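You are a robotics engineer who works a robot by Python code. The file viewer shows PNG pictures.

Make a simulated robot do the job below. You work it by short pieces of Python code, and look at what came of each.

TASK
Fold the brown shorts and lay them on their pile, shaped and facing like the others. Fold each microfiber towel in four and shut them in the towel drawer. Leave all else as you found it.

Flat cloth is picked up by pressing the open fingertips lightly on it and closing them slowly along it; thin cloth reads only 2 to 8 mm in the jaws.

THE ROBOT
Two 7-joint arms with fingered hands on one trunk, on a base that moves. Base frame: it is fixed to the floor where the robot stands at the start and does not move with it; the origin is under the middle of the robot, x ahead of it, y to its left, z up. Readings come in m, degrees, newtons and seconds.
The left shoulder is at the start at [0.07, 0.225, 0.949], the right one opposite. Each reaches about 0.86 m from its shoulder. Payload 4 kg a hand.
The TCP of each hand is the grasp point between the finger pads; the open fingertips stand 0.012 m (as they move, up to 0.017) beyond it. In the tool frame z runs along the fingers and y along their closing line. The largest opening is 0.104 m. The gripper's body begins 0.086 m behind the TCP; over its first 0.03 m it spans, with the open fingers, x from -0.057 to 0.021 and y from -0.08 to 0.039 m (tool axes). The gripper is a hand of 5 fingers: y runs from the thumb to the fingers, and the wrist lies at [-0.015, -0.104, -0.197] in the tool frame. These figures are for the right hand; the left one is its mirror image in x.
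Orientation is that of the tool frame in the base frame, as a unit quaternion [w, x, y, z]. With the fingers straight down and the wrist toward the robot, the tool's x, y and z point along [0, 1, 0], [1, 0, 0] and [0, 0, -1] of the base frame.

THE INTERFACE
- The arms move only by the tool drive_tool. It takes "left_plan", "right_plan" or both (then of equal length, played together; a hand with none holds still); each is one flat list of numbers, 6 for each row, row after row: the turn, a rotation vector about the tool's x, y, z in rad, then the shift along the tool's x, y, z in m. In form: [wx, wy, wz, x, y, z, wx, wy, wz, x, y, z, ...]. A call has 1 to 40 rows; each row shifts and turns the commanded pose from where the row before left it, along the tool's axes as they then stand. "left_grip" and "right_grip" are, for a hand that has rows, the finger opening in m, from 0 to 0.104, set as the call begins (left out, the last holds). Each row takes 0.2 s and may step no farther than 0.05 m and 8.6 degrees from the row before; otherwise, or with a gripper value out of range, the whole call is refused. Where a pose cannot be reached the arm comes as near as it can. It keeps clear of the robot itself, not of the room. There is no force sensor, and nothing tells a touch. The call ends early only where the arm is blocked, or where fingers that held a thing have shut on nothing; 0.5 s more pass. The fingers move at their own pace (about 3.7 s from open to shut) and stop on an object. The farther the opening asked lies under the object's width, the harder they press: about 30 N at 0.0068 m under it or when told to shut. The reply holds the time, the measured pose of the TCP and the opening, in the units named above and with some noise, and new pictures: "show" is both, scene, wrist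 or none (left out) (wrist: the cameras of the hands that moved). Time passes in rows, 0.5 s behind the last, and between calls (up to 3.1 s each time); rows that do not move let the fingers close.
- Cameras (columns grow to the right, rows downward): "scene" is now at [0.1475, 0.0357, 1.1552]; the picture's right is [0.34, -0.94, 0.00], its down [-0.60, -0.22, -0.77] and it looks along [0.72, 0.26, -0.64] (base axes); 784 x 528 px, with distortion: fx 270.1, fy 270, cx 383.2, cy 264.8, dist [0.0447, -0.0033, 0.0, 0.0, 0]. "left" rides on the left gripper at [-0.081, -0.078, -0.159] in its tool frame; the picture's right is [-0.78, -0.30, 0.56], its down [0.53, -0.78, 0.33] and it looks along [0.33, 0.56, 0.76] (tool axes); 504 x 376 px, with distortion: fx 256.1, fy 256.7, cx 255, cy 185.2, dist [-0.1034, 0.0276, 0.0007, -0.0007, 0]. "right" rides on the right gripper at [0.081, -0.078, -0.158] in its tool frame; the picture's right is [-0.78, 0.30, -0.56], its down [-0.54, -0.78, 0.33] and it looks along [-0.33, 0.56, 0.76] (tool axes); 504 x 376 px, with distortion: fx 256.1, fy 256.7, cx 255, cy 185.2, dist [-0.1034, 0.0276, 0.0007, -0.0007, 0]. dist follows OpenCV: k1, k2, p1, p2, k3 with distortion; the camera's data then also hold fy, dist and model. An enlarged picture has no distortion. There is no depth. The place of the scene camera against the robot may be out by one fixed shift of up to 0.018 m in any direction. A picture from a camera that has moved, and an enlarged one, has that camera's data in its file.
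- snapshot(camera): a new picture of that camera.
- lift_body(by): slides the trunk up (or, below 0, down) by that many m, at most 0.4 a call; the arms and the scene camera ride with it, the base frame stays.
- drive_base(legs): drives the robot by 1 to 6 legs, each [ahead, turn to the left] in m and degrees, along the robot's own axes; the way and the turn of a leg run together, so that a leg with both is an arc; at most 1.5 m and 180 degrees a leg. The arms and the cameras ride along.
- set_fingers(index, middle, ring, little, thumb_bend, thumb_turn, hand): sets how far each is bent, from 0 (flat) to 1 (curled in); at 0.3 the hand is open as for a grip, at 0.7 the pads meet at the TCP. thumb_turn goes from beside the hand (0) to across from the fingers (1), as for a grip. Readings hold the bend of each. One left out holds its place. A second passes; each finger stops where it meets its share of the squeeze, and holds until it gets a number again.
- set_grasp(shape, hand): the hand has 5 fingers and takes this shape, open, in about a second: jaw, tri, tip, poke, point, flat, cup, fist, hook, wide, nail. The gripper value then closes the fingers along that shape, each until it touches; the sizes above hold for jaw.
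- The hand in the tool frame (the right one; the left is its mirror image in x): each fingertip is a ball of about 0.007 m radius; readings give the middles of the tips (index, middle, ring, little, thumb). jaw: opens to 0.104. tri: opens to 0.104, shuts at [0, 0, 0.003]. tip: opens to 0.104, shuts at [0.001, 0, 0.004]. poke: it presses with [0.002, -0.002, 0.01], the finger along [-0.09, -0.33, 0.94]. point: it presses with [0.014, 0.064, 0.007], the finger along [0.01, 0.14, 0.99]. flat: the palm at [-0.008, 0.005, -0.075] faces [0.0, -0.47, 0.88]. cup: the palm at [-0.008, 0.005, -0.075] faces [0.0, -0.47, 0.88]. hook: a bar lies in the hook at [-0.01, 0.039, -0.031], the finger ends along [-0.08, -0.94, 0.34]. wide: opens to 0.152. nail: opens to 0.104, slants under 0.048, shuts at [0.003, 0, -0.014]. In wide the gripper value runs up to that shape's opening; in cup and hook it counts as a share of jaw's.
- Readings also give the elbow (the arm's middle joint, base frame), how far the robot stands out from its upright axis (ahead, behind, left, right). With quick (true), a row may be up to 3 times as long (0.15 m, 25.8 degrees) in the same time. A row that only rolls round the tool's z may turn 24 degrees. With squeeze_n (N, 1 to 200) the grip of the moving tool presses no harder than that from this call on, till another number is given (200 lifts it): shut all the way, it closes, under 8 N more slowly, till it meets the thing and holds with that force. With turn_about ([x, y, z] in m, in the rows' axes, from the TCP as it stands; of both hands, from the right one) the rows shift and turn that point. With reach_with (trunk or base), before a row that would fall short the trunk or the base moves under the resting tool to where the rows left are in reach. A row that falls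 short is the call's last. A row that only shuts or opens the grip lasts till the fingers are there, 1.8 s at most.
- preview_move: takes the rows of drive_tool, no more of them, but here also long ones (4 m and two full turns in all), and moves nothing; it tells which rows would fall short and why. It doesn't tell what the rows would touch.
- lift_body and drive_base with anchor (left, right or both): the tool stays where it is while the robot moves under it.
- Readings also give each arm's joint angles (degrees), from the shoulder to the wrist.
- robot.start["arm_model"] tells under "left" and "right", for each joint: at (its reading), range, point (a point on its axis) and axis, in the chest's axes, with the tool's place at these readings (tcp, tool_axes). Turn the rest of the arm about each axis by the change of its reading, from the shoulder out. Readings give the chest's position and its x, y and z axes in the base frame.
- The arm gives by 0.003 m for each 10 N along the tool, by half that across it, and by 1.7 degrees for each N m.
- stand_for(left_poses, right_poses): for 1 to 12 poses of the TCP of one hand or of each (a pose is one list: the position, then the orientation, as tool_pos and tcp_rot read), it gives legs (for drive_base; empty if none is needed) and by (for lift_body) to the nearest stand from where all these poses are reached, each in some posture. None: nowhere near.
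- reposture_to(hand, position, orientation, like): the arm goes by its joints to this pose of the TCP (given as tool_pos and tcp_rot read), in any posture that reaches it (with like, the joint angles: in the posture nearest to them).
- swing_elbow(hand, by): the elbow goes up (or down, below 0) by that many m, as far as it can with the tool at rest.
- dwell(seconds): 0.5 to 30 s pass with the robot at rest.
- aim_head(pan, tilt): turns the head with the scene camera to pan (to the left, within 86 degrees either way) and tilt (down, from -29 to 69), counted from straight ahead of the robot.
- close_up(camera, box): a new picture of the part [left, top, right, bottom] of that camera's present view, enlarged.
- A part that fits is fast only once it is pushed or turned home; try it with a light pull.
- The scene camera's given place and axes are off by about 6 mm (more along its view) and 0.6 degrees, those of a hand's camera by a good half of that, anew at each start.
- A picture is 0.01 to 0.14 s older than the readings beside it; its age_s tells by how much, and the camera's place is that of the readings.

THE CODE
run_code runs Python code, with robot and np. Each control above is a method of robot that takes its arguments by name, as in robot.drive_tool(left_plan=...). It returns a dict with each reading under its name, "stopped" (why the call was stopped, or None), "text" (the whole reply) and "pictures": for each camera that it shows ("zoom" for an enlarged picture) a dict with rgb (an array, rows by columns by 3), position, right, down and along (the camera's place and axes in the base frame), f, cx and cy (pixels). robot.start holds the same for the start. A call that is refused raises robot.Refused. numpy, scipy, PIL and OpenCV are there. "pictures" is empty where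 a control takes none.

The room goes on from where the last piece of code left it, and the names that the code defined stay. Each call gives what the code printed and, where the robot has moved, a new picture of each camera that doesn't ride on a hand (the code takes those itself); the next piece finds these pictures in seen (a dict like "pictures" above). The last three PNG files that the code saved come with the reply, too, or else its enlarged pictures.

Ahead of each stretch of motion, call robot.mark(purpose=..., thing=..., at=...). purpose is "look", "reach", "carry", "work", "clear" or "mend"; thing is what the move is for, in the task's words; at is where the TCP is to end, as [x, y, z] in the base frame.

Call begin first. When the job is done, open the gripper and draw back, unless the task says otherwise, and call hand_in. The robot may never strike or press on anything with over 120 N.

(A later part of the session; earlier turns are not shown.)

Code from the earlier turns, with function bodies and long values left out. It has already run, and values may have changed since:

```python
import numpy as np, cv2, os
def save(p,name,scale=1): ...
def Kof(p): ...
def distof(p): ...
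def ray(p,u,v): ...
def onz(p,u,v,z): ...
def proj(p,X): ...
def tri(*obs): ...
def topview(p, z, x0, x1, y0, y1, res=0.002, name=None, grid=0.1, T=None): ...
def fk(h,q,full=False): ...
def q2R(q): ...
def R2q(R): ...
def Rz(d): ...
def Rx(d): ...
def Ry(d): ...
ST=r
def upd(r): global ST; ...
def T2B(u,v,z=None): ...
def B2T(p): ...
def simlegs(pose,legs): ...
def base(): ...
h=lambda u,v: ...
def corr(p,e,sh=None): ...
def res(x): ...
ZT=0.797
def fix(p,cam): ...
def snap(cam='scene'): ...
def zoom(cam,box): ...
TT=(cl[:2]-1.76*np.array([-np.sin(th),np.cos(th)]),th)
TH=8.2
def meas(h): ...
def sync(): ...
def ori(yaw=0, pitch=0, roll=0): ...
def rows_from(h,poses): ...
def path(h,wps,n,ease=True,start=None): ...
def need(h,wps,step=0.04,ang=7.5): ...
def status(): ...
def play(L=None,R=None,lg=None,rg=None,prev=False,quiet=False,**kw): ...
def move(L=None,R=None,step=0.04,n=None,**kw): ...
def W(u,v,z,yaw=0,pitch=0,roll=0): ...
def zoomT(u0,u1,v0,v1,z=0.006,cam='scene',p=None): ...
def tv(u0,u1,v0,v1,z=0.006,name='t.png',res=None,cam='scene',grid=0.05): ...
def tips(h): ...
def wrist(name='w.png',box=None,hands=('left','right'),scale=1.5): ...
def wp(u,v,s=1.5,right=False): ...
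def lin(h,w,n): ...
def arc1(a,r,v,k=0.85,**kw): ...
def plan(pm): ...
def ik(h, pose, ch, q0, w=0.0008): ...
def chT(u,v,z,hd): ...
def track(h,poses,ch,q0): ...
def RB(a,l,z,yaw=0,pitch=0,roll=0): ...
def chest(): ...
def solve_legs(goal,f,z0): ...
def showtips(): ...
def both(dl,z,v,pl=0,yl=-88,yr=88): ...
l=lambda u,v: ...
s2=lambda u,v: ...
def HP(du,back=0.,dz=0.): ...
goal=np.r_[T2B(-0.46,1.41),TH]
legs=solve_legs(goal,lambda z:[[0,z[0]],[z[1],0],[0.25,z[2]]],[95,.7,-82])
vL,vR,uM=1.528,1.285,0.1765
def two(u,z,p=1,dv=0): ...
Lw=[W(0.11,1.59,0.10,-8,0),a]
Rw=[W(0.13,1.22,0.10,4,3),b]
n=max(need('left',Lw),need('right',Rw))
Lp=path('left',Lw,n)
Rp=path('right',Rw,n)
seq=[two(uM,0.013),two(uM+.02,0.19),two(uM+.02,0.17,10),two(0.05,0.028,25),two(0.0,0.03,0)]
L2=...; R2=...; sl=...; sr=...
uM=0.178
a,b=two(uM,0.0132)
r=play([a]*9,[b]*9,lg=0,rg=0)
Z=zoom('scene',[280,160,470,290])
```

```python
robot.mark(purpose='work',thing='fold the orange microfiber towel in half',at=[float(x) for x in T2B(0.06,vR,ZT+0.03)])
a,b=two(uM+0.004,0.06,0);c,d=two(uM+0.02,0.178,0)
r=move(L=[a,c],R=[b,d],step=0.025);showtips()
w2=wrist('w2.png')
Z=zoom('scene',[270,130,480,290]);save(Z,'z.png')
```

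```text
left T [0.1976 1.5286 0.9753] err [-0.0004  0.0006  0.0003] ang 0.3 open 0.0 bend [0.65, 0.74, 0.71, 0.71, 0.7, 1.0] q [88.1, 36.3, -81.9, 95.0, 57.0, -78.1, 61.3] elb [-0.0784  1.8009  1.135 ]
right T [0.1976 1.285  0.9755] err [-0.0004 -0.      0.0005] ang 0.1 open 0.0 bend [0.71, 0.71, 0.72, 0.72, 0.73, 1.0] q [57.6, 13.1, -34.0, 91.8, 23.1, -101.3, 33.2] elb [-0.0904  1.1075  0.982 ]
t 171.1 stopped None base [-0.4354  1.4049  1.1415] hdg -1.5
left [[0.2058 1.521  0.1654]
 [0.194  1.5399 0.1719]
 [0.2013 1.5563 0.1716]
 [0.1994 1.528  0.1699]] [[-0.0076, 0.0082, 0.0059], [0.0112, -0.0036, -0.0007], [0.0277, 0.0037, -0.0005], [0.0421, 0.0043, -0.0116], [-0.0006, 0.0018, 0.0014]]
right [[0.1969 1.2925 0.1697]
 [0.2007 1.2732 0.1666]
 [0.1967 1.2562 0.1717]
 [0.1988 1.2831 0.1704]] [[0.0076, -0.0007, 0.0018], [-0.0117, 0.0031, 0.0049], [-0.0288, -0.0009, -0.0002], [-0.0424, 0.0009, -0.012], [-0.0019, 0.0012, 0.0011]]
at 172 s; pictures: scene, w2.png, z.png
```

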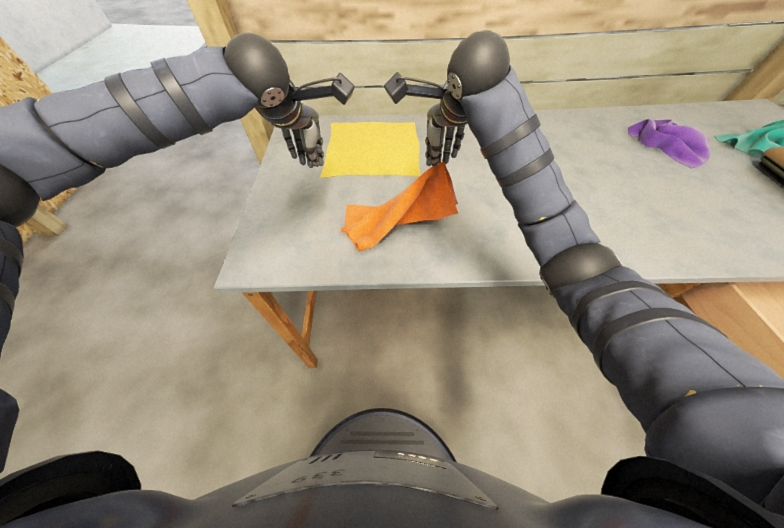

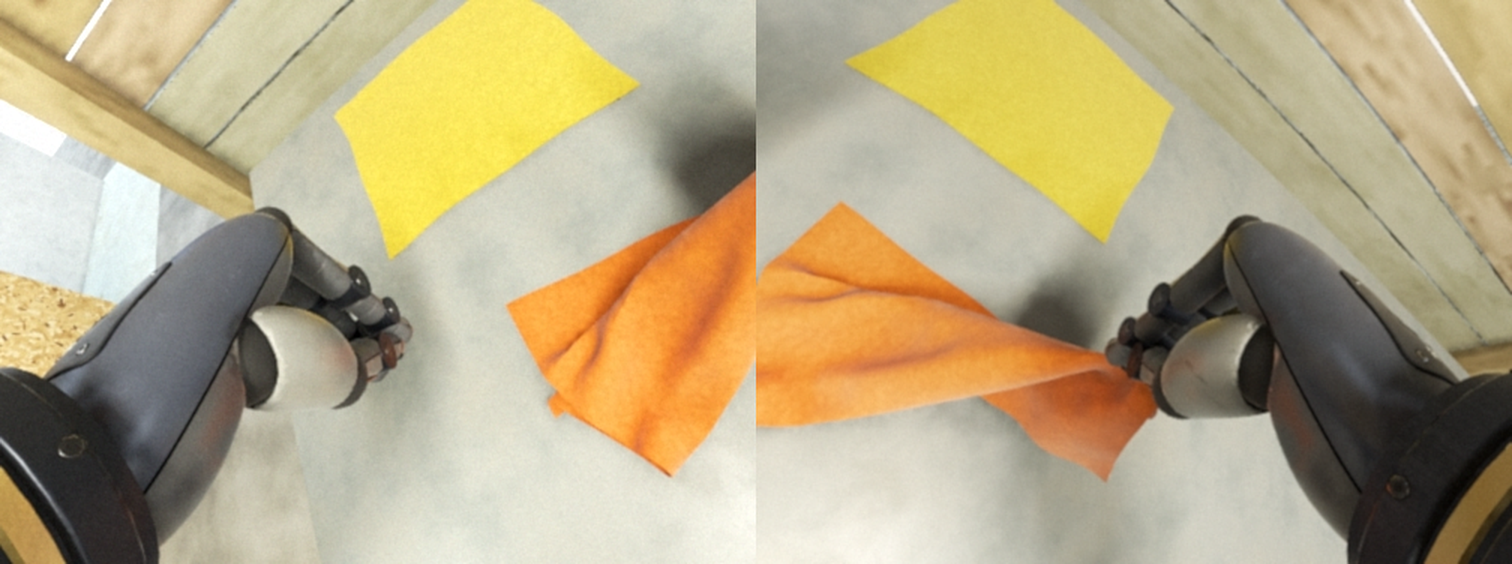

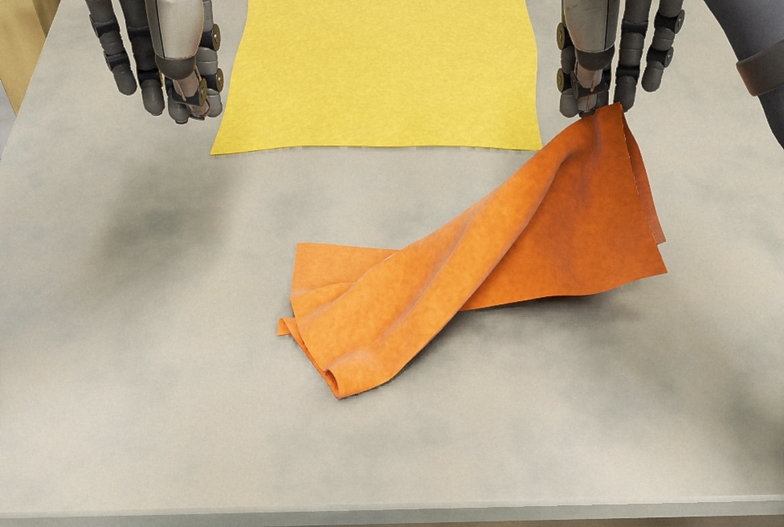

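```python
Za=zoom('scene',[330,190,425,258]);save(Za,'a.png')
wl=zoom('left',[320,170,504,330]);save(wl,'b.png',2)
ims=[topview(p,ZT+0.012,0.03,0.3,1.3,1.58,0.0005,None,T=TT,grid=0.05) for p in (Za,wl)];save(np.hstack(ims),'t.png')
```

```text
at 172 s; pictures: a.png, b.png, t.png
```

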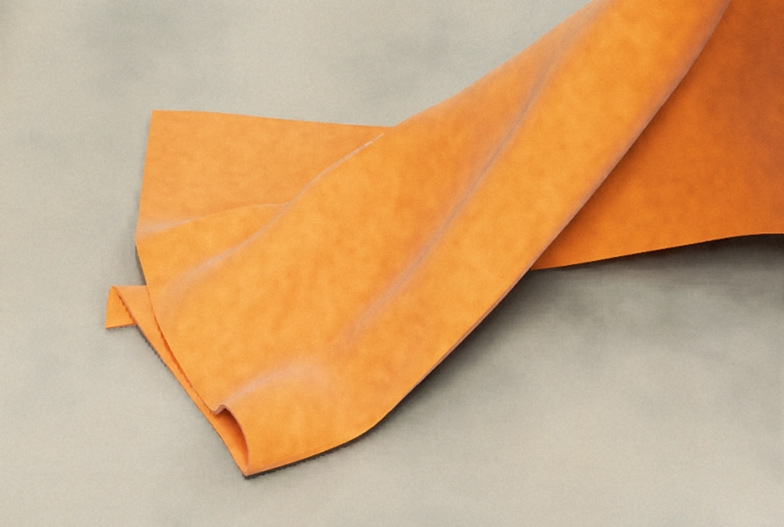

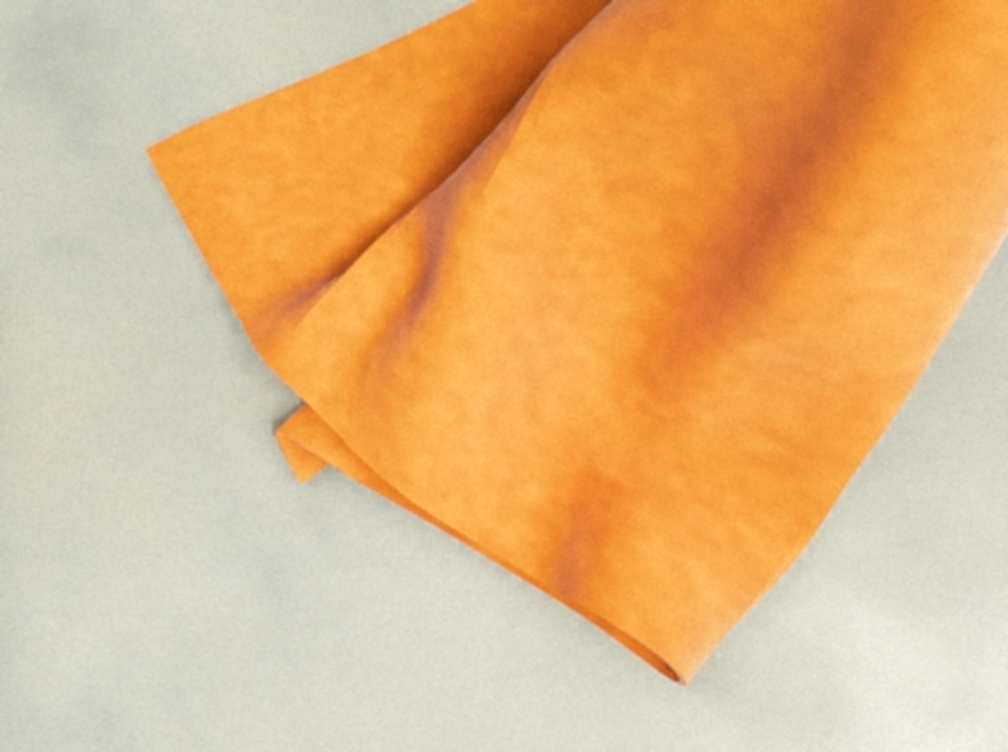

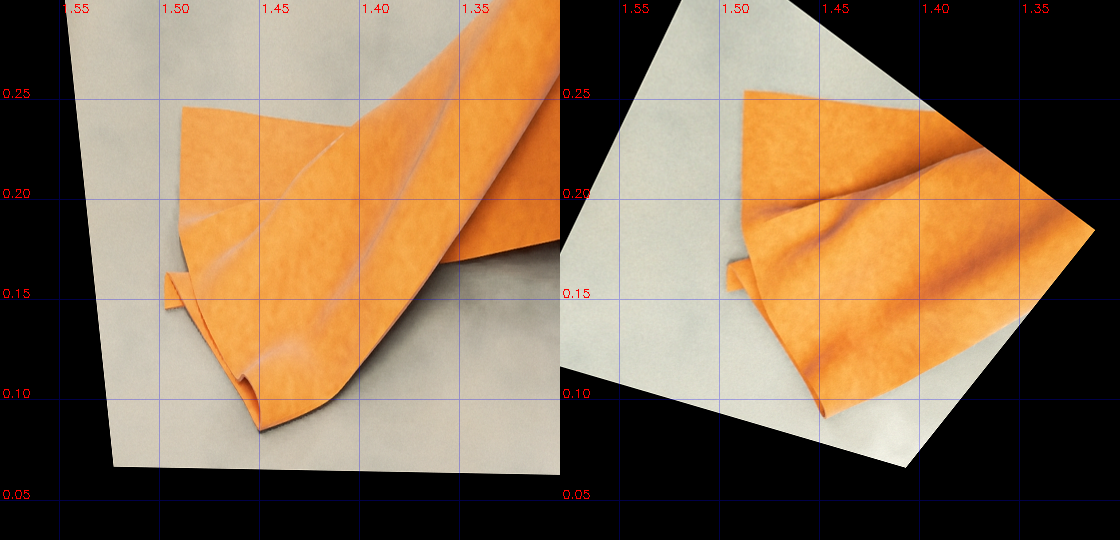

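```python
robot.mark(purpose='mend',thing='orange microfiber towel',at=[float(x) for x in T2B(0.065,1.205,ZT+0.025)])
Rw=[W(0.19,1.268,0.158,3,4),W(0.135,1.238,0.095,8,14),W(0.062,1.205,0.026,10,22)]
r=move(R=Rw,step=0.025,prev=True)
if 'every row is in reach' in r['text']:
    r=move(R=Rw,step=0.025)
    w2=wrist('w2.png')
    Z=tv(-0.03,0.4,1.1,1.6,z=0.008)
```

```text
every row is in reach
right fingertips at the last pose, as now bent (base frame): [[0.547, 1.163, 0.82], [0.557, 1.147, 0.82], [0.557, 1.13, 0.824], [0.559, 1.115, 0.835], [0.551, 1.155, 0.823]]
left T [0.1977 1.5284 0.9752] err [-0.0003  0.0004  0.0002] ang 0.4 open 0.0 bend [0.68, 0.71, 0.71, 0.71, 0.73, 1.0] q [88.0, 36.3, -81.9, 95.0, 56.9, -78.1, 61.4] elb [-0.0784  1.8009  1.135 ]
right T [0.062  1.205  0.8236] err [-0.     -0.      0.0006] ang 0.3 open 0.0 bend [0.71, 0.71, 0.71, 0.71, 0.75, 1.0] q [5.3, 40.6, -25.8, 127.6, 7.8, -58.0, 37.2] elb [-0.3337  0.9688  0.888 ]
t 175.3 stopped None base [-0.4355  1.4047  1.1414] hdg -1.5
at 175 s; pictures: scene, w2.png, t.png
```

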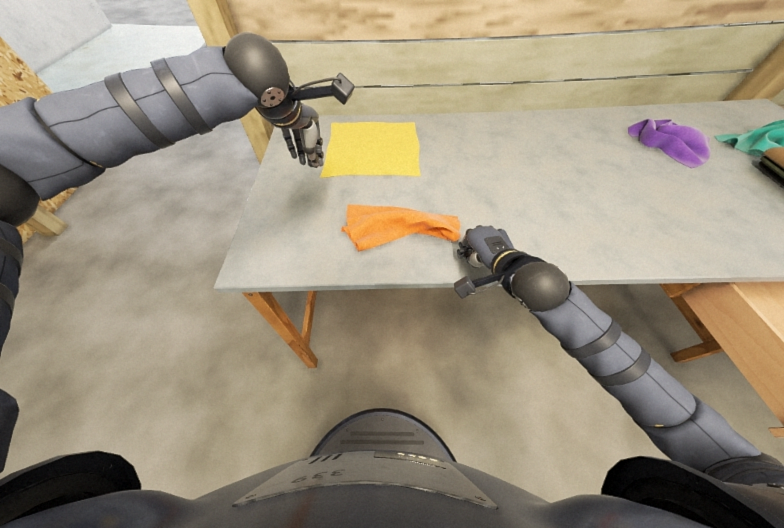

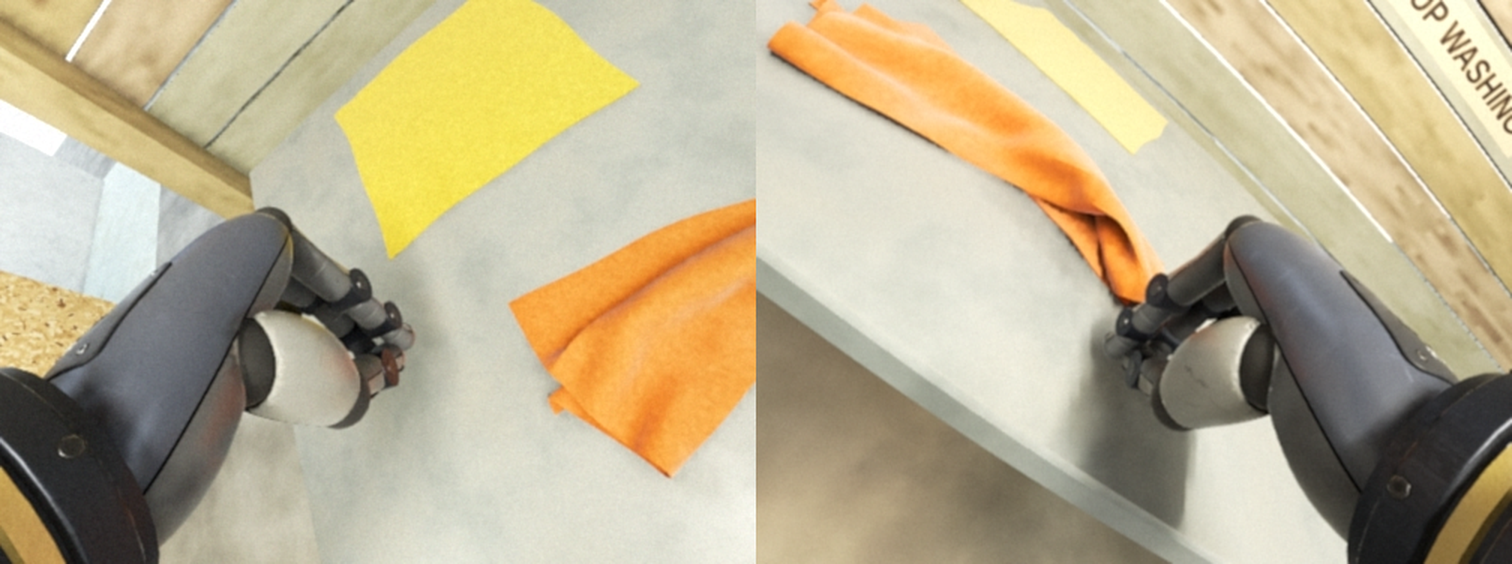

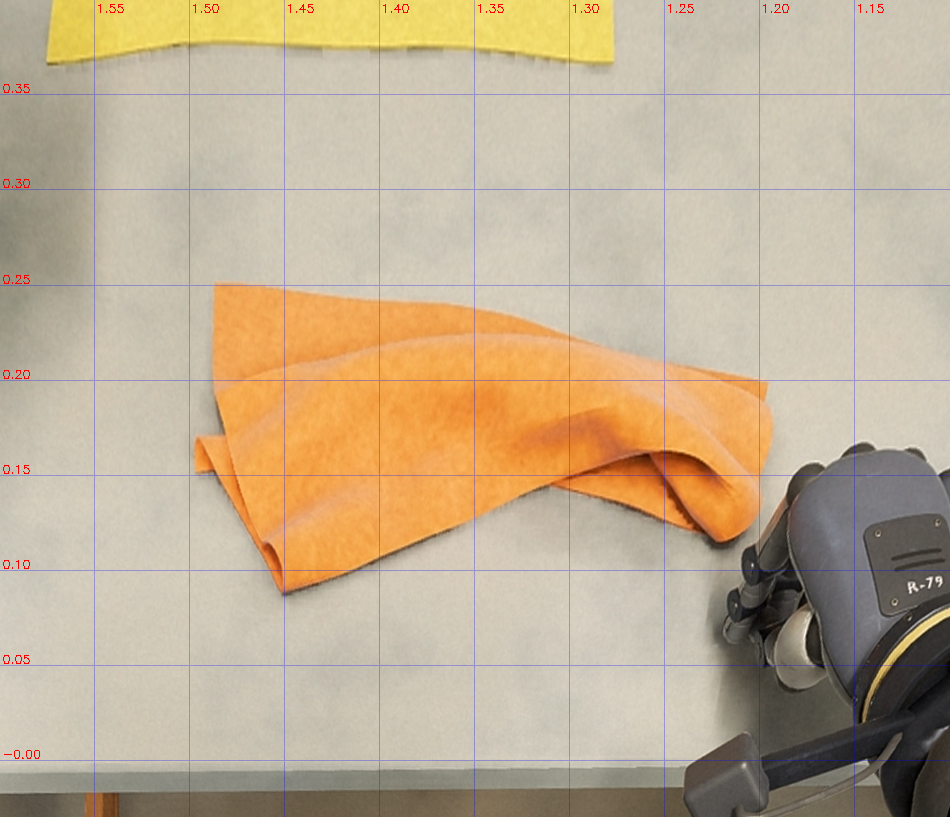

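```python
Za=zoom('scene',[395,200,475,254]);save(Za,'a.png')
Zb=zoom('scene',[335,192,470,260]);save(Zb,'b.png')
wr=zoom('right',[130,60,300,220]);save(wr,'c.png',2)
print(ST['left_fingertips'],ST['right_fingertips'])
```

```text
[[-0.0089, 0.005, 0.0046], [0.0112, 0.0018, 0.0043], [0.0277, 0.0037, -0.0005], [0.0418, 0.0056, -0.0115], [0.0006, -0.0031, 0.0]] [[0.0089, 0.0024, 0.0036], [-0.0114, 0.0029, 0.0041], [-0.0283, 0.0043, 0.0004], [-0.0433, 0.005, -0.0116], [-0.0026, 0.0004, -0.0017]]
at 175 s; pictures: a.png, b.png, c.png
```

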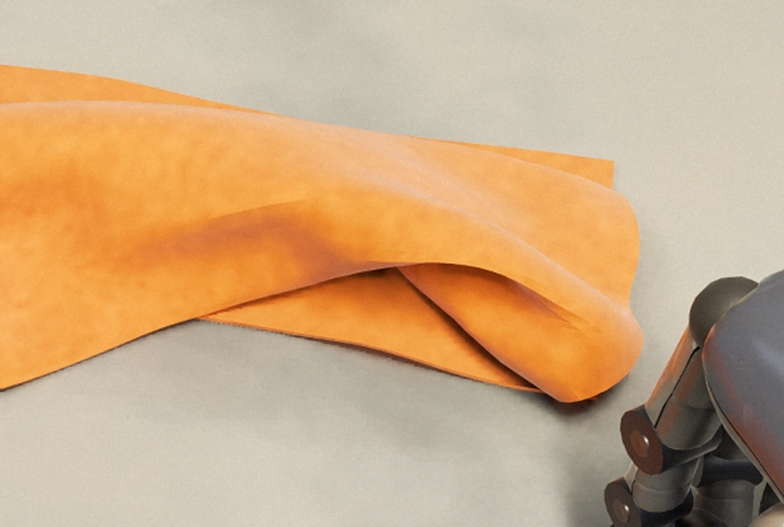

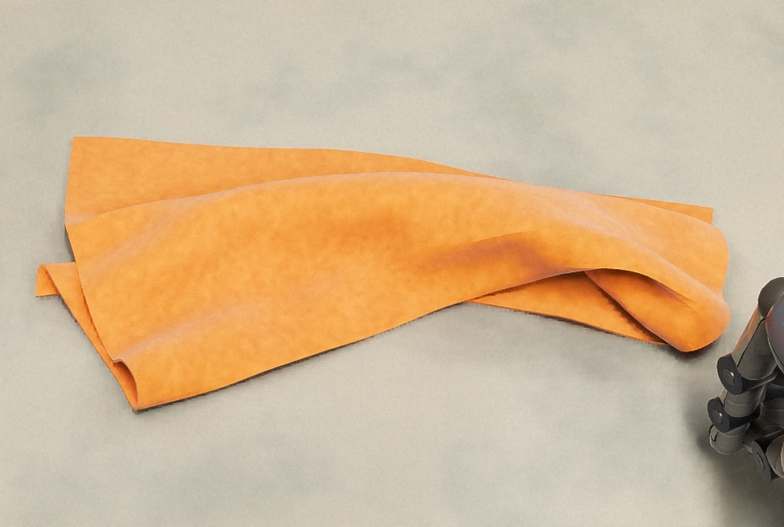

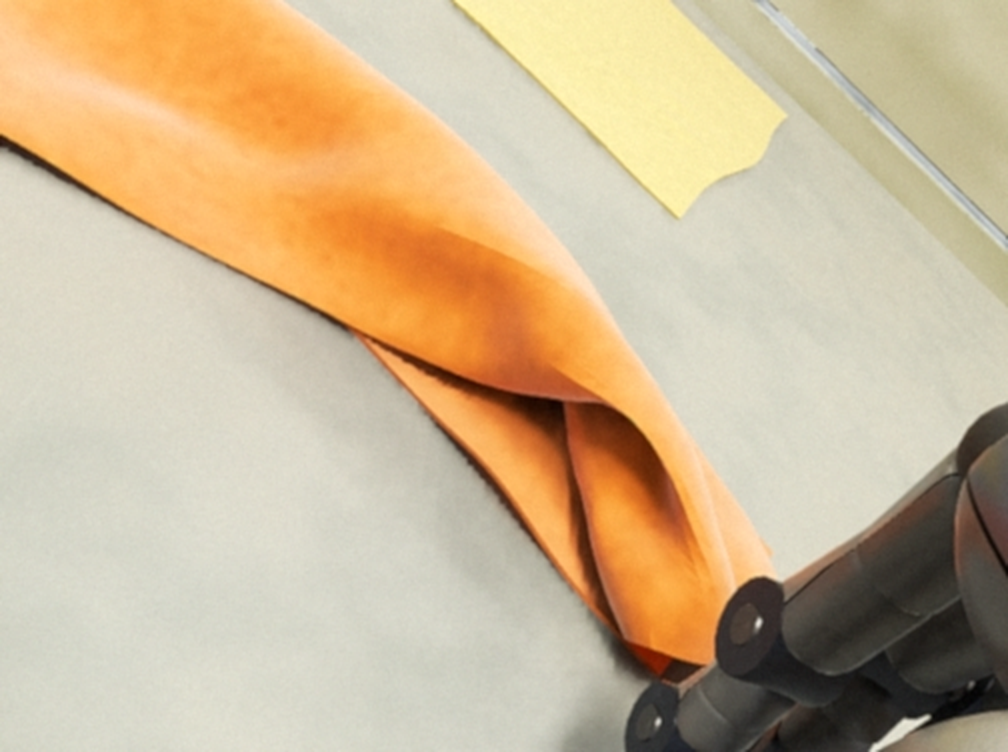

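```python
vL,vR=1.465,1.218
fL,fR=0.243,0.196
def FT(uf,v,z,pitch,op,yaw=0):
    # pose with the finger tips' middles at u=uf, z = commanded height of their undersides over ZT
    R=ori(yaw,pitch);t=R@np.array([0,op/2+0.0072,0.004]);return (T2B(uf,v,ZT+z+0.007)-t,R)
robot.mark(purpose='mend',thing='far corners of the orange microfiber towel',at=[float(x) for x in FT(0.30,vR,0.001,-20,0.004)[0]])
Lw=[FT(fL,vL,0.035,-20,0.005)];Rw=[W(0.07,1.2,0.075,8,12),W(0.14,1.21,0.085,3,-8),FT(fR,vR,0.04,-20,0.005)]
r=move(L=Lw,R=Rw,prev=True)
if 'every row is in reach' in r['text']:
    r=move(L=Lw,R=Rw,lg=0.005,rg=0.005);showtips()
    w=wrist('w.png')
    ims=[topview(w[k],ZT+0.006,0.08,0.33,*vv,0.0005,None,T=TT,grid=0.025) for k,vv in(('left',(1.33,1.58)),('right',(1.12,1.37)))];save(np.hstack(ims),'t.png')
```

```text
every row is in reach
left fingertips at the last pose, as now bent (base frame): [[0.687, 1.431, 0.841], [0.682, 1.449, 0.842], [0.683, 1.467, 0.846], [0.687, 1.481, 0.856], [0.68, 1.439, 0.848]]
right fingertips at the last pose, as now bent (base frame): [[0.671, 1.196, 0.848], [0.675, 1.175, 0.847], [0.68, 1.16, 0.85], [0.687, 1.146, 0.861], [0.672, 1.185, 0.853]]
left T [0.2348 1.4649 0.8465] err [-0.0005 -0.0001  0.0004] ang 0.3 open 0.0059 bend [0.69, 0.68, 0.68, 0.68, 0.67, 1.0] q [79.8, 12.9, -83.9, 54.3, 68.1, -74.6, 44.1] elb [-0.038   1.6748  1.086 ]
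right T [0.1877 1.218  0.8511] err [-0.0006 -0.      0.    ] ang 0.4 open 0.004 bend [0.68, 0.68, 0.68, 0.68, 0.69, 1.0] q [53.7, 18.1, -35.0, 74.5, 34.1, -97.5, 25.1] elb [-0.1074  1.0807  0.967 ]
t 177.6 stopped None base [-0.4352  1.4047  1.1417] hdg -1.5
left [[0.2424 1.4585 0.0357]
 [0.2421 1.476  0.0362]
 [0.2443 1.4928 0.0394]
 [0.2234 1.4646 0.043 ]] [[-0.0063, 0.0095, 0.0038], [0.0112, 0.009, 0.0034], [0.028, 0.0098, -0.0004], [0.0431, 0.0126, -0.0124], [-0.0003, -0.0109, 0.0034]]
right [[0.1941 1.2244 0.0397]
 [0.1959 1.2065 0.0398]
 [0.1977 1.1888 0.044 ]
 [0.1776 1.2184 0.0482]] [[0.0064, 0.0086, 0.0047], [-0.0115, 0.0102, 0.004], [-0.0292, 0.0103, -0.0006], [-0.0425, 0.0119, -0.0118], [0.0005, -0.0098, 0.0025]]
at 178 s; pictures: scene, w.png, t.png
```

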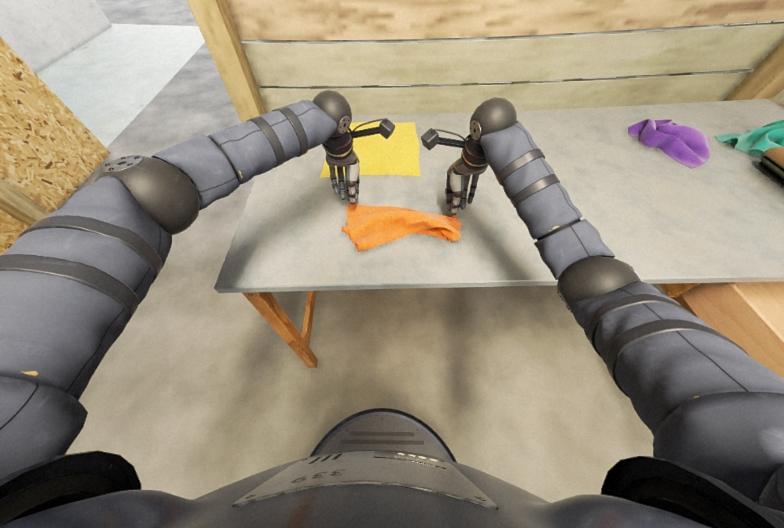

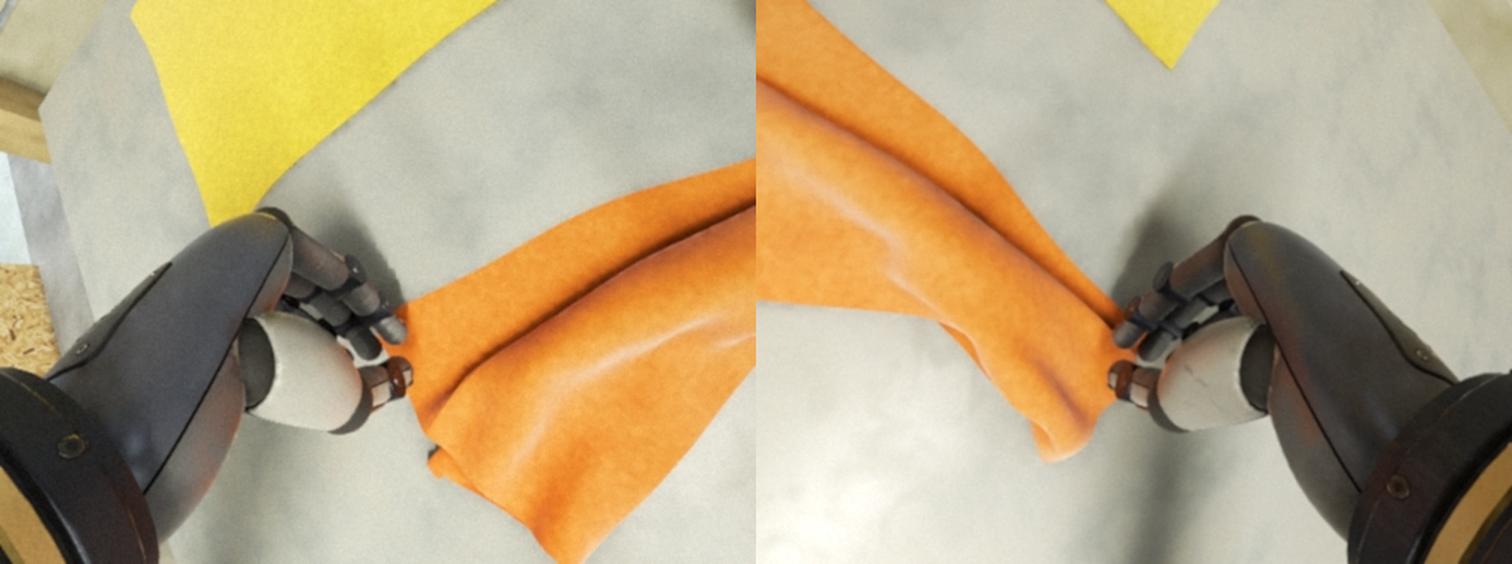

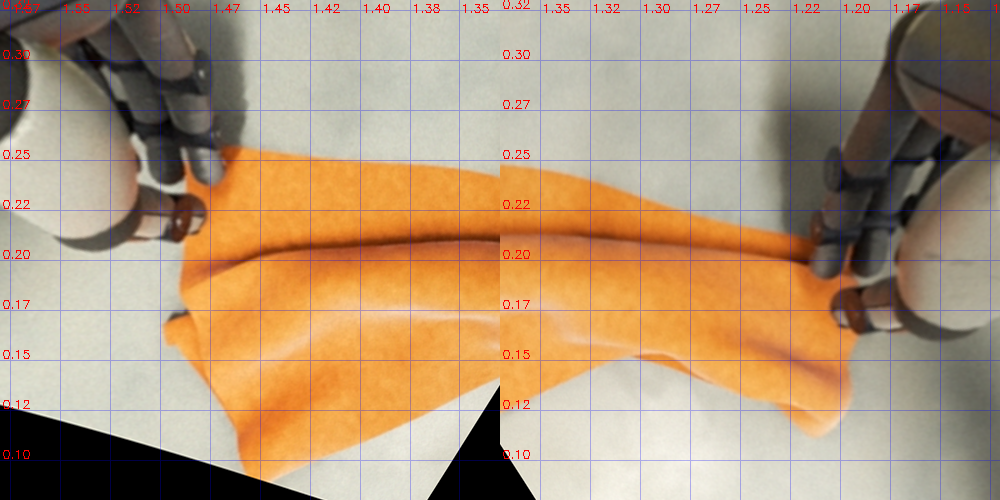

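```python
fL,fR=0.246,0.2035
Lp=path('left',[FT(fL,vL,0.0015,-20,0.005)],5);Rp=path('right',[FT(fR+0.003,vR,0.02,-28,0.005),FT(fR,vR,0.0015,-28,0.005)],5)
Lp+=path('left',[FT(0.315,vL,0.0015,-20,0.005)],9,start=Lp[-1]);Rp+=path('right',[FT(0.305,vR,0.0015,-22,0.005)],9,start=Rp[-1])
r=play(Lp,Rp,prev=True)
if 'every row is in reach' in r['text']:
    r=play(Lp,Rp);showtips()
    w=wrist('w.png')
    Z=tv(-0.03,0.4,1.1,1.6,z=0.008)
```

```text
left hand would fall short: row 11, 12, 13, 14 (row 11: the arm is stretched; short by 0.004 m and 0.0 degrees; no clear posture reaches the last pose from here; it does with the base 0.1 m ahead and 0.0 to the left; it does with the tool turned by [4.0, -30.0, 0.0] degrees about the base axes; with reach_with the robot looks for a place from which the rows are in reach)
right hand would fall short: row 13, 14 (row 13: joint 4 at its end (1 is at the shoulder); short by 0.011 m and 0.0 degrees; no clear posture reaches the last pose from here; it does with the base 0.1 m ahead and 0.0 to the left; it does with the tool turned by [22.0, -18.0, -8.0] degrees about the base axes; with reach_with the robot looks for a place from which the rows are in reach)
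left fingertips at the last pose, as now bent (base frame): [[0.762, 1.444, 0.807], [0.76, 1.461, 0.806], [0.759, 1.478, 0.81], [0.763, 1.493, 0.82], [0.743, 1.447, 0.814]]
right fingertips at the last pose, as now bent (base frame): [[0.786, 1.21, 0.806], [0.789, 1.193, 0.806], [0.793, 1.176, 0.81], [0.802, 1.162, 0.82], [0.77, 1.201, 0.814]]
at 178 s; pictures: scene
```

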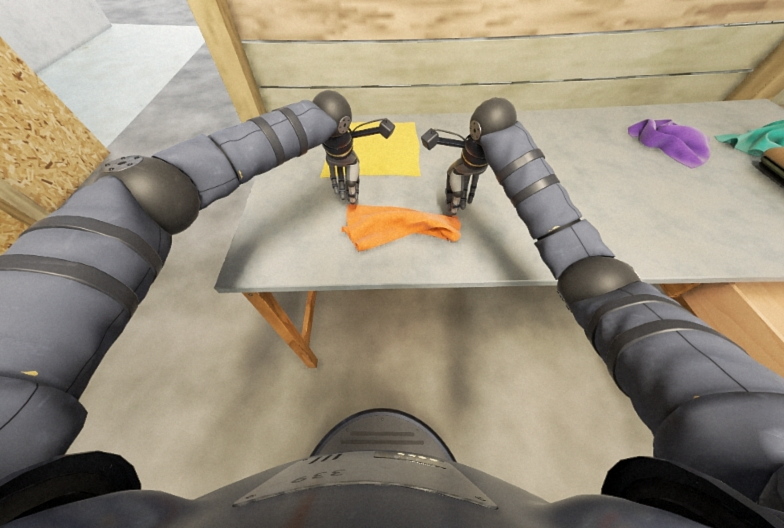

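```python
Lp=path('left',[FT(fL,vL,0.0015,-14,0.005)],5);Rp=path('right',[FT(fR+0.003,vR,0.02,-28,0.005),FT(fR,vR,0.0015,-28,0.005)],5)
Lp+=path('left',[FT(0.312,vL,0.0015,-7,0.005)],9,start=Lp[-1]);Rp+=path('right',[FT(0.24,vR,0.0015,-24,0.005),FT(0.302,vR,0.0015,-10,0.005)],9,start=Rp[-1])
r=play(Lp,Rp,prev=True)
if 'every row is in reach' in r['text']:
    r=play(Lp,Rp);showtips()
    w=wrist('w.png')
    Z=tv(-0.03,0.4,1.1,1.6,z=0.008)
```

```text
every row is in reach
left fingertips at the last pose, as now bent (base frame): [[0.759, 1.443, 0.807], [0.757, 1.46, 0.806], [0.756, 1.477, 0.81], [0.757, 1.492, 0.822], [0.739, 1.446, 0.81]]
right fingertips at the last pose, as now bent (base frame): [[0.783, 1.209, 0.806], [0.786, 1.192, 0.806], [0.789, 1.176, 0.81], [0.796, 1.161, 0.821], [0.765, 1.201, 0.81]]
left T [0.3019 1.4653 0.814 ] err [-0.0009  0.0003  0.0033] ang 0.3 open 0.0056 bend [0.68, 0.68, 0.68, 0.68, 0.67, 1.0] q [77.0, 7.1, -85.9, 41.0, 59.6, -58.3, 42.4] elb [-0.0387  1.6416  1.069 ]
right T [0.2926 1.2183 0.8147] err [-0.0005  0.0003  0.0036] ang 0.3 open 0.0053 bend [0.68, 0.67, 0.68, 0.68, 0.69, 1.0] q [62.0, 9.3, -36.7, 44.2, 28.8, -71.8, 16.5] elb [-0.0751  1.1296  1.002 ]
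t 180.8 stopped None base [-0.4368  1.4048  1.1414] hdg -1.5
left [[0.3111 1.4599 0.005 ]
 [0.3105 1.4765 0.0056]
 [0.3118 1.4933 0.0093]
 [0.2907 1.465  0.0079]] [[-0.0054, 0.0097, 0.0039], [0.0112, 0.009, 0.0034], [0.028, 0.0098, -0.0004], [0.0431, 0.0126, -0.0124], [-0.0003, -0.0109, 0.0034]]
right [[0.3017 1.2243 0.005 ]
 [0.3022 1.2075 0.0052]
 [0.303  1.1892 0.0096]
 [0.2825 1.2188 0.01  ]] [[0.006, 0.01, 0.004], [-0.0108, 0.0104, 0.0038], [-0.0292, 0.0103, -0.0006], [-0.0425, 0.0119, -0.0118], [0.0005, -0.0098, 0.0025]]
at 181 s; pictures: scene, w.png, t.png
```

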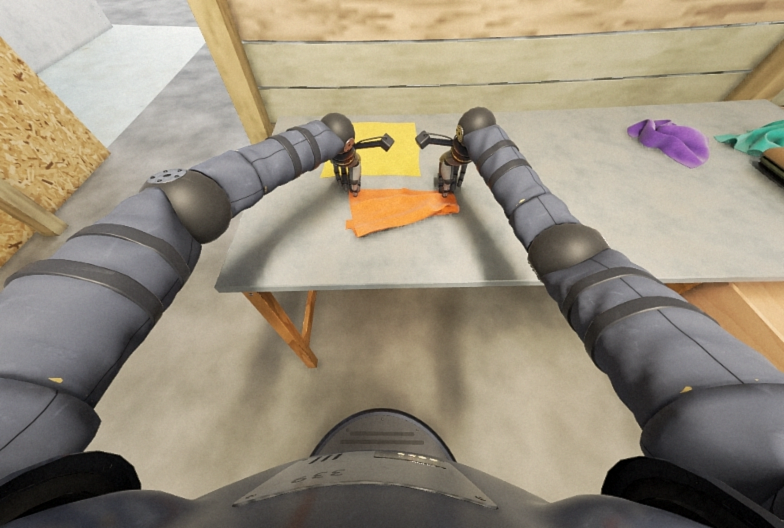

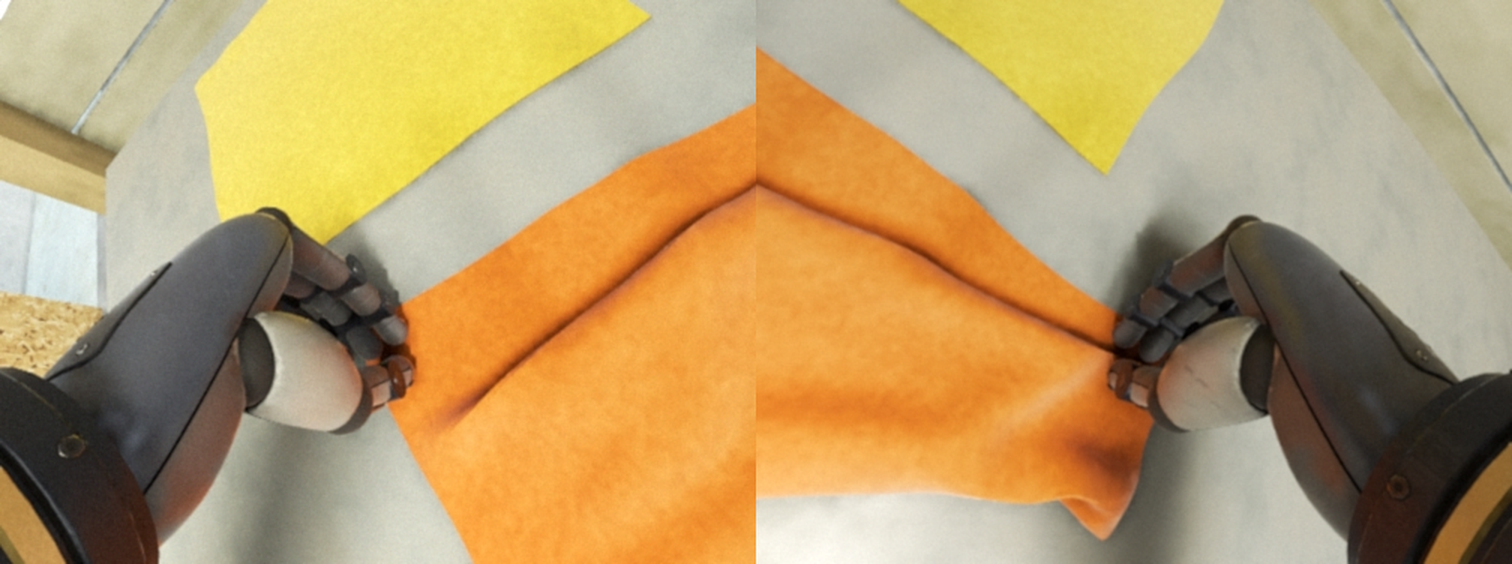

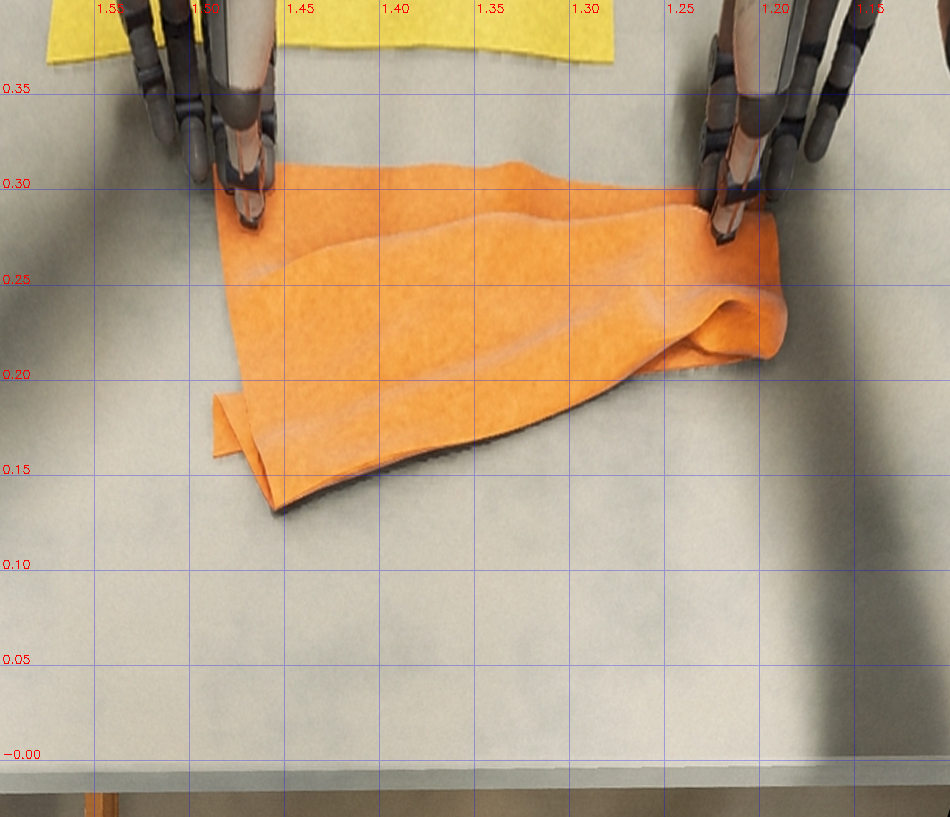

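```python
Lp=[FT(0.311,vL,0.0015,-7+3.5*min(1,i/6),0.005+0.057*min(1,max(0,i/10.5))) for i in range(1,12)]
Rp=[FT(0.301,vR,0.0015,-10+7*min(1,i/6),0.005+0.057*min(1,max(0,i/10.5))) for i in range(1,12)]
r=play(Lp,Rp,lg=0.062,rg=0.062);showtips()
w=wrist('w.png')
Z=tv(-0.03,0.4,1.1,1.6,z=0.008)
```

```text
left T [0.2735 1.465  0.8147] err [ 0.0004 -0.      0.0029] ang 0.6 open 0.0608 bend [0.46, 0.47, 0.47, 0.47, 0.47, 0.99] q [76.8, 15.5, -89.6, 60.2, 52.3, -59.2, 56.4] elb [-0.0439  1.6898  1.0691]
right T [0.2633 1.2183 0.8139] err [0.0003 0.0003 0.0024] ang 0.3 open 0.031 bend [0.58, 0.55, 0.6, 0.6, 0.62, 1.0] q [51.7, 17.1, -38.0, 67.2, 25.8, -72.7, 25.3] elb [-0.1125  1.0875  0.957 ]
t 183.5 stopped None base [-0.4362  1.4048  1.1423] hdg -1.5
left [[0.3124 1.4586 0.0056]
 [0.3104 1.4771 0.0046]
 [0.3115 1.4929 0.008 ]
 [0.2346 1.4647 0.0092]] [[-0.0062, 0.0391, 0.0031], [0.0123, 0.0371, 0.0042], [0.0281, 0.038, 0.0007], [0.0432, 0.0398, -0.0125], [-0.0004, -0.0388, 0.0035]]
right [[0.2862 1.2243 0.0047]
 [0.2896 1.2069 0.005 ]
 [0.283  1.19   0.0093]
 [0.2472 1.2184 0.0085]] [[0.006, 0.0231, 0.0041], [-0.0114, 0.0265, 0.0036], [-0.0283, 0.0197, -0.0003], [-0.0416, 0.0232, -0.0119], [0.0001, -0.016, 0.0022]]
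at 183 s; pictures: scene, w.png, t.png
```

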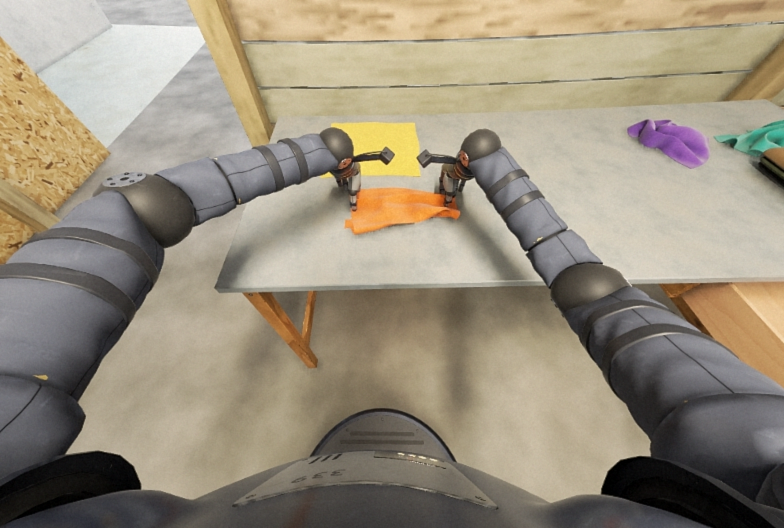

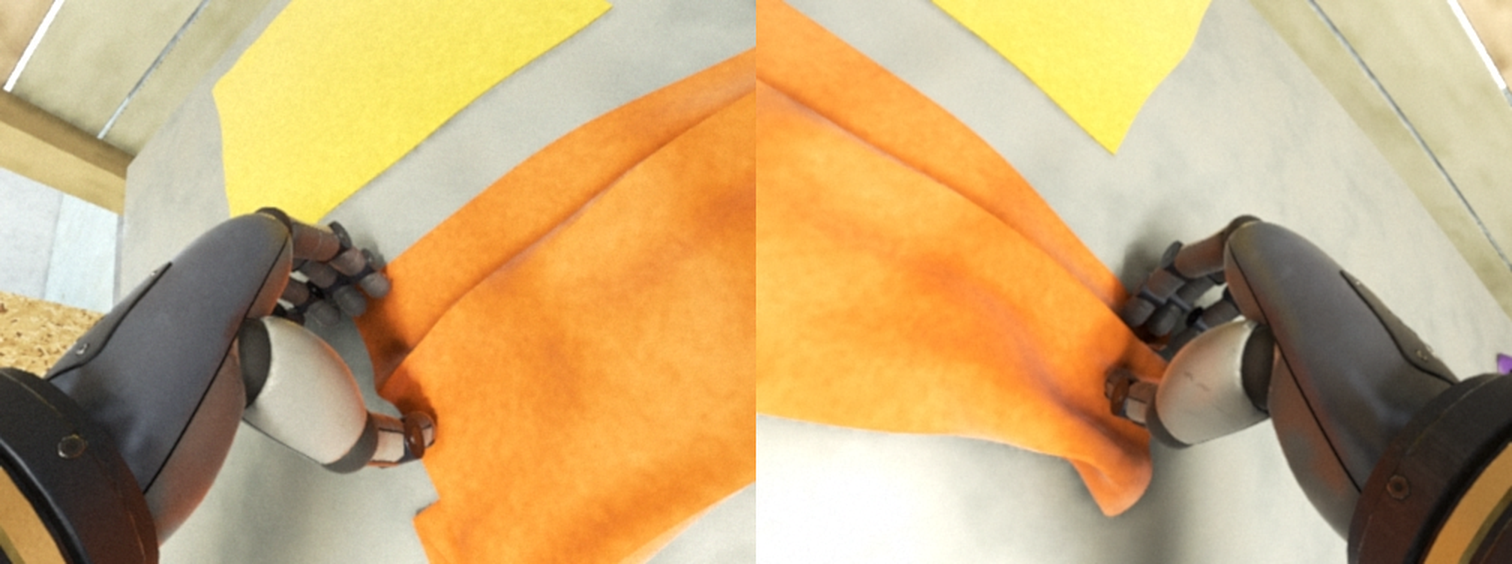

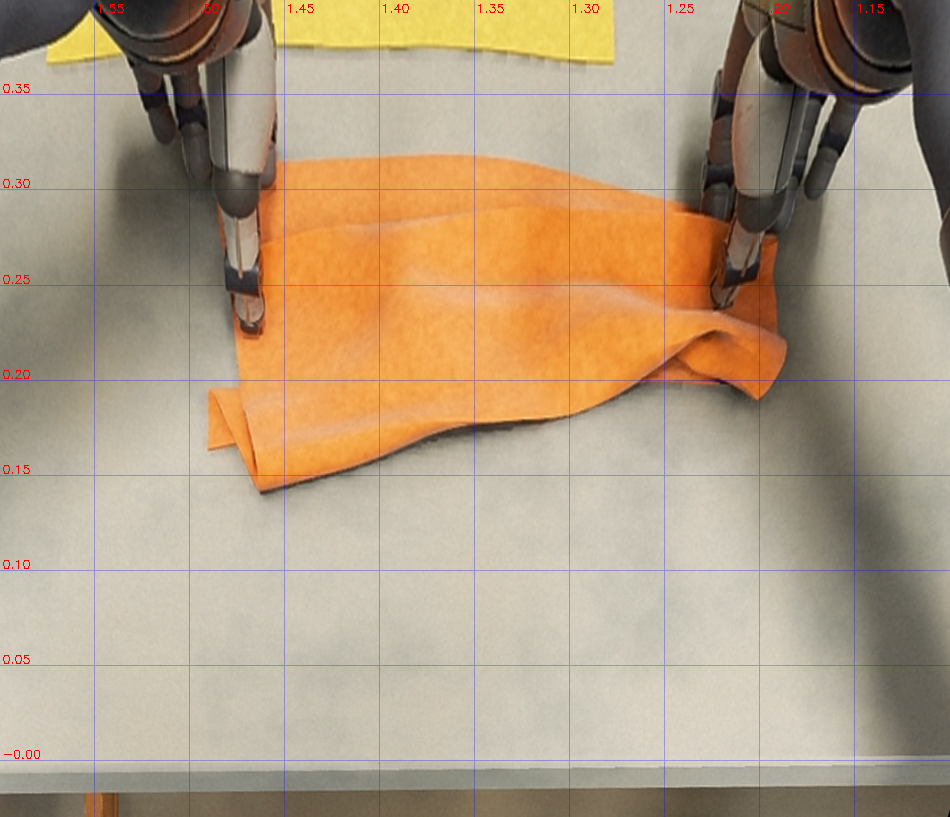

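```python
r=upd(robot.dwell(seconds=0.5));status();showtips()
wr=zoom('right',[130,130,330,370]);save(wr,'a.png',2)
Za=zoom('scene',[405,180,485,234]);save(Za,'b.png')
```

```text
left T [0.2729 1.4651 0.8145] err [-0.0002  0.0001  0.0027] ang 0.6 open 0.0608 bend [0.46, 0.47, 0.47, 0.47, 0.47, 0.99] q [76.8, 15.5, -89.6, 60.3, 52.3, -59.3, 56.6] elb [-0.0439  1.6898  1.0691]
right T [0.2632 1.2183 0.814 ] err [0.0002 0.0003 0.0025] ang 0.1 open 0.0295 bend [0.58, 0.55, 0.6, 0.6, 0.63, 1.0] q [51.7, 17.1, -38.0, 67.2, 25.8, -72.7, 25.4] elb [-0.1125  1.0875  0.957 ]
t 184.0 stopped None base [-0.4362  1.4049  1.1423] hdg -1.5
left [[0.3118 1.4587 0.0054]
 [0.3097 1.4762 0.005 ]
 [0.3109 1.493  0.0078]
 [0.234  1.4648 0.009 ]] [[-0.0062, 0.0391, 0.0031], [0.0113, 0.037, 0.0036], [0.0281, 0.038, 0.0007], [0.0432, 0.0398, -0.0125], [-0.0004, -0.0388, 0.0035]]
right [[0.2861 1.2243 0.0047]
 [0.2895 1.2069 0.0051]
 [0.2829 1.19   0.0093]
 [0.2461 1.2182 0.0087]] [[0.006, 0.0231, 0.0041], [-0.0114, 0.0265, 0.0036], [-0.0283, 0.0197, -0.0003], [-0.0416, 0.0232, -0.0119], [-0.0001, -0.017, 0.0022]]
at 184 s; pictures: scene, a.png, b.png
```

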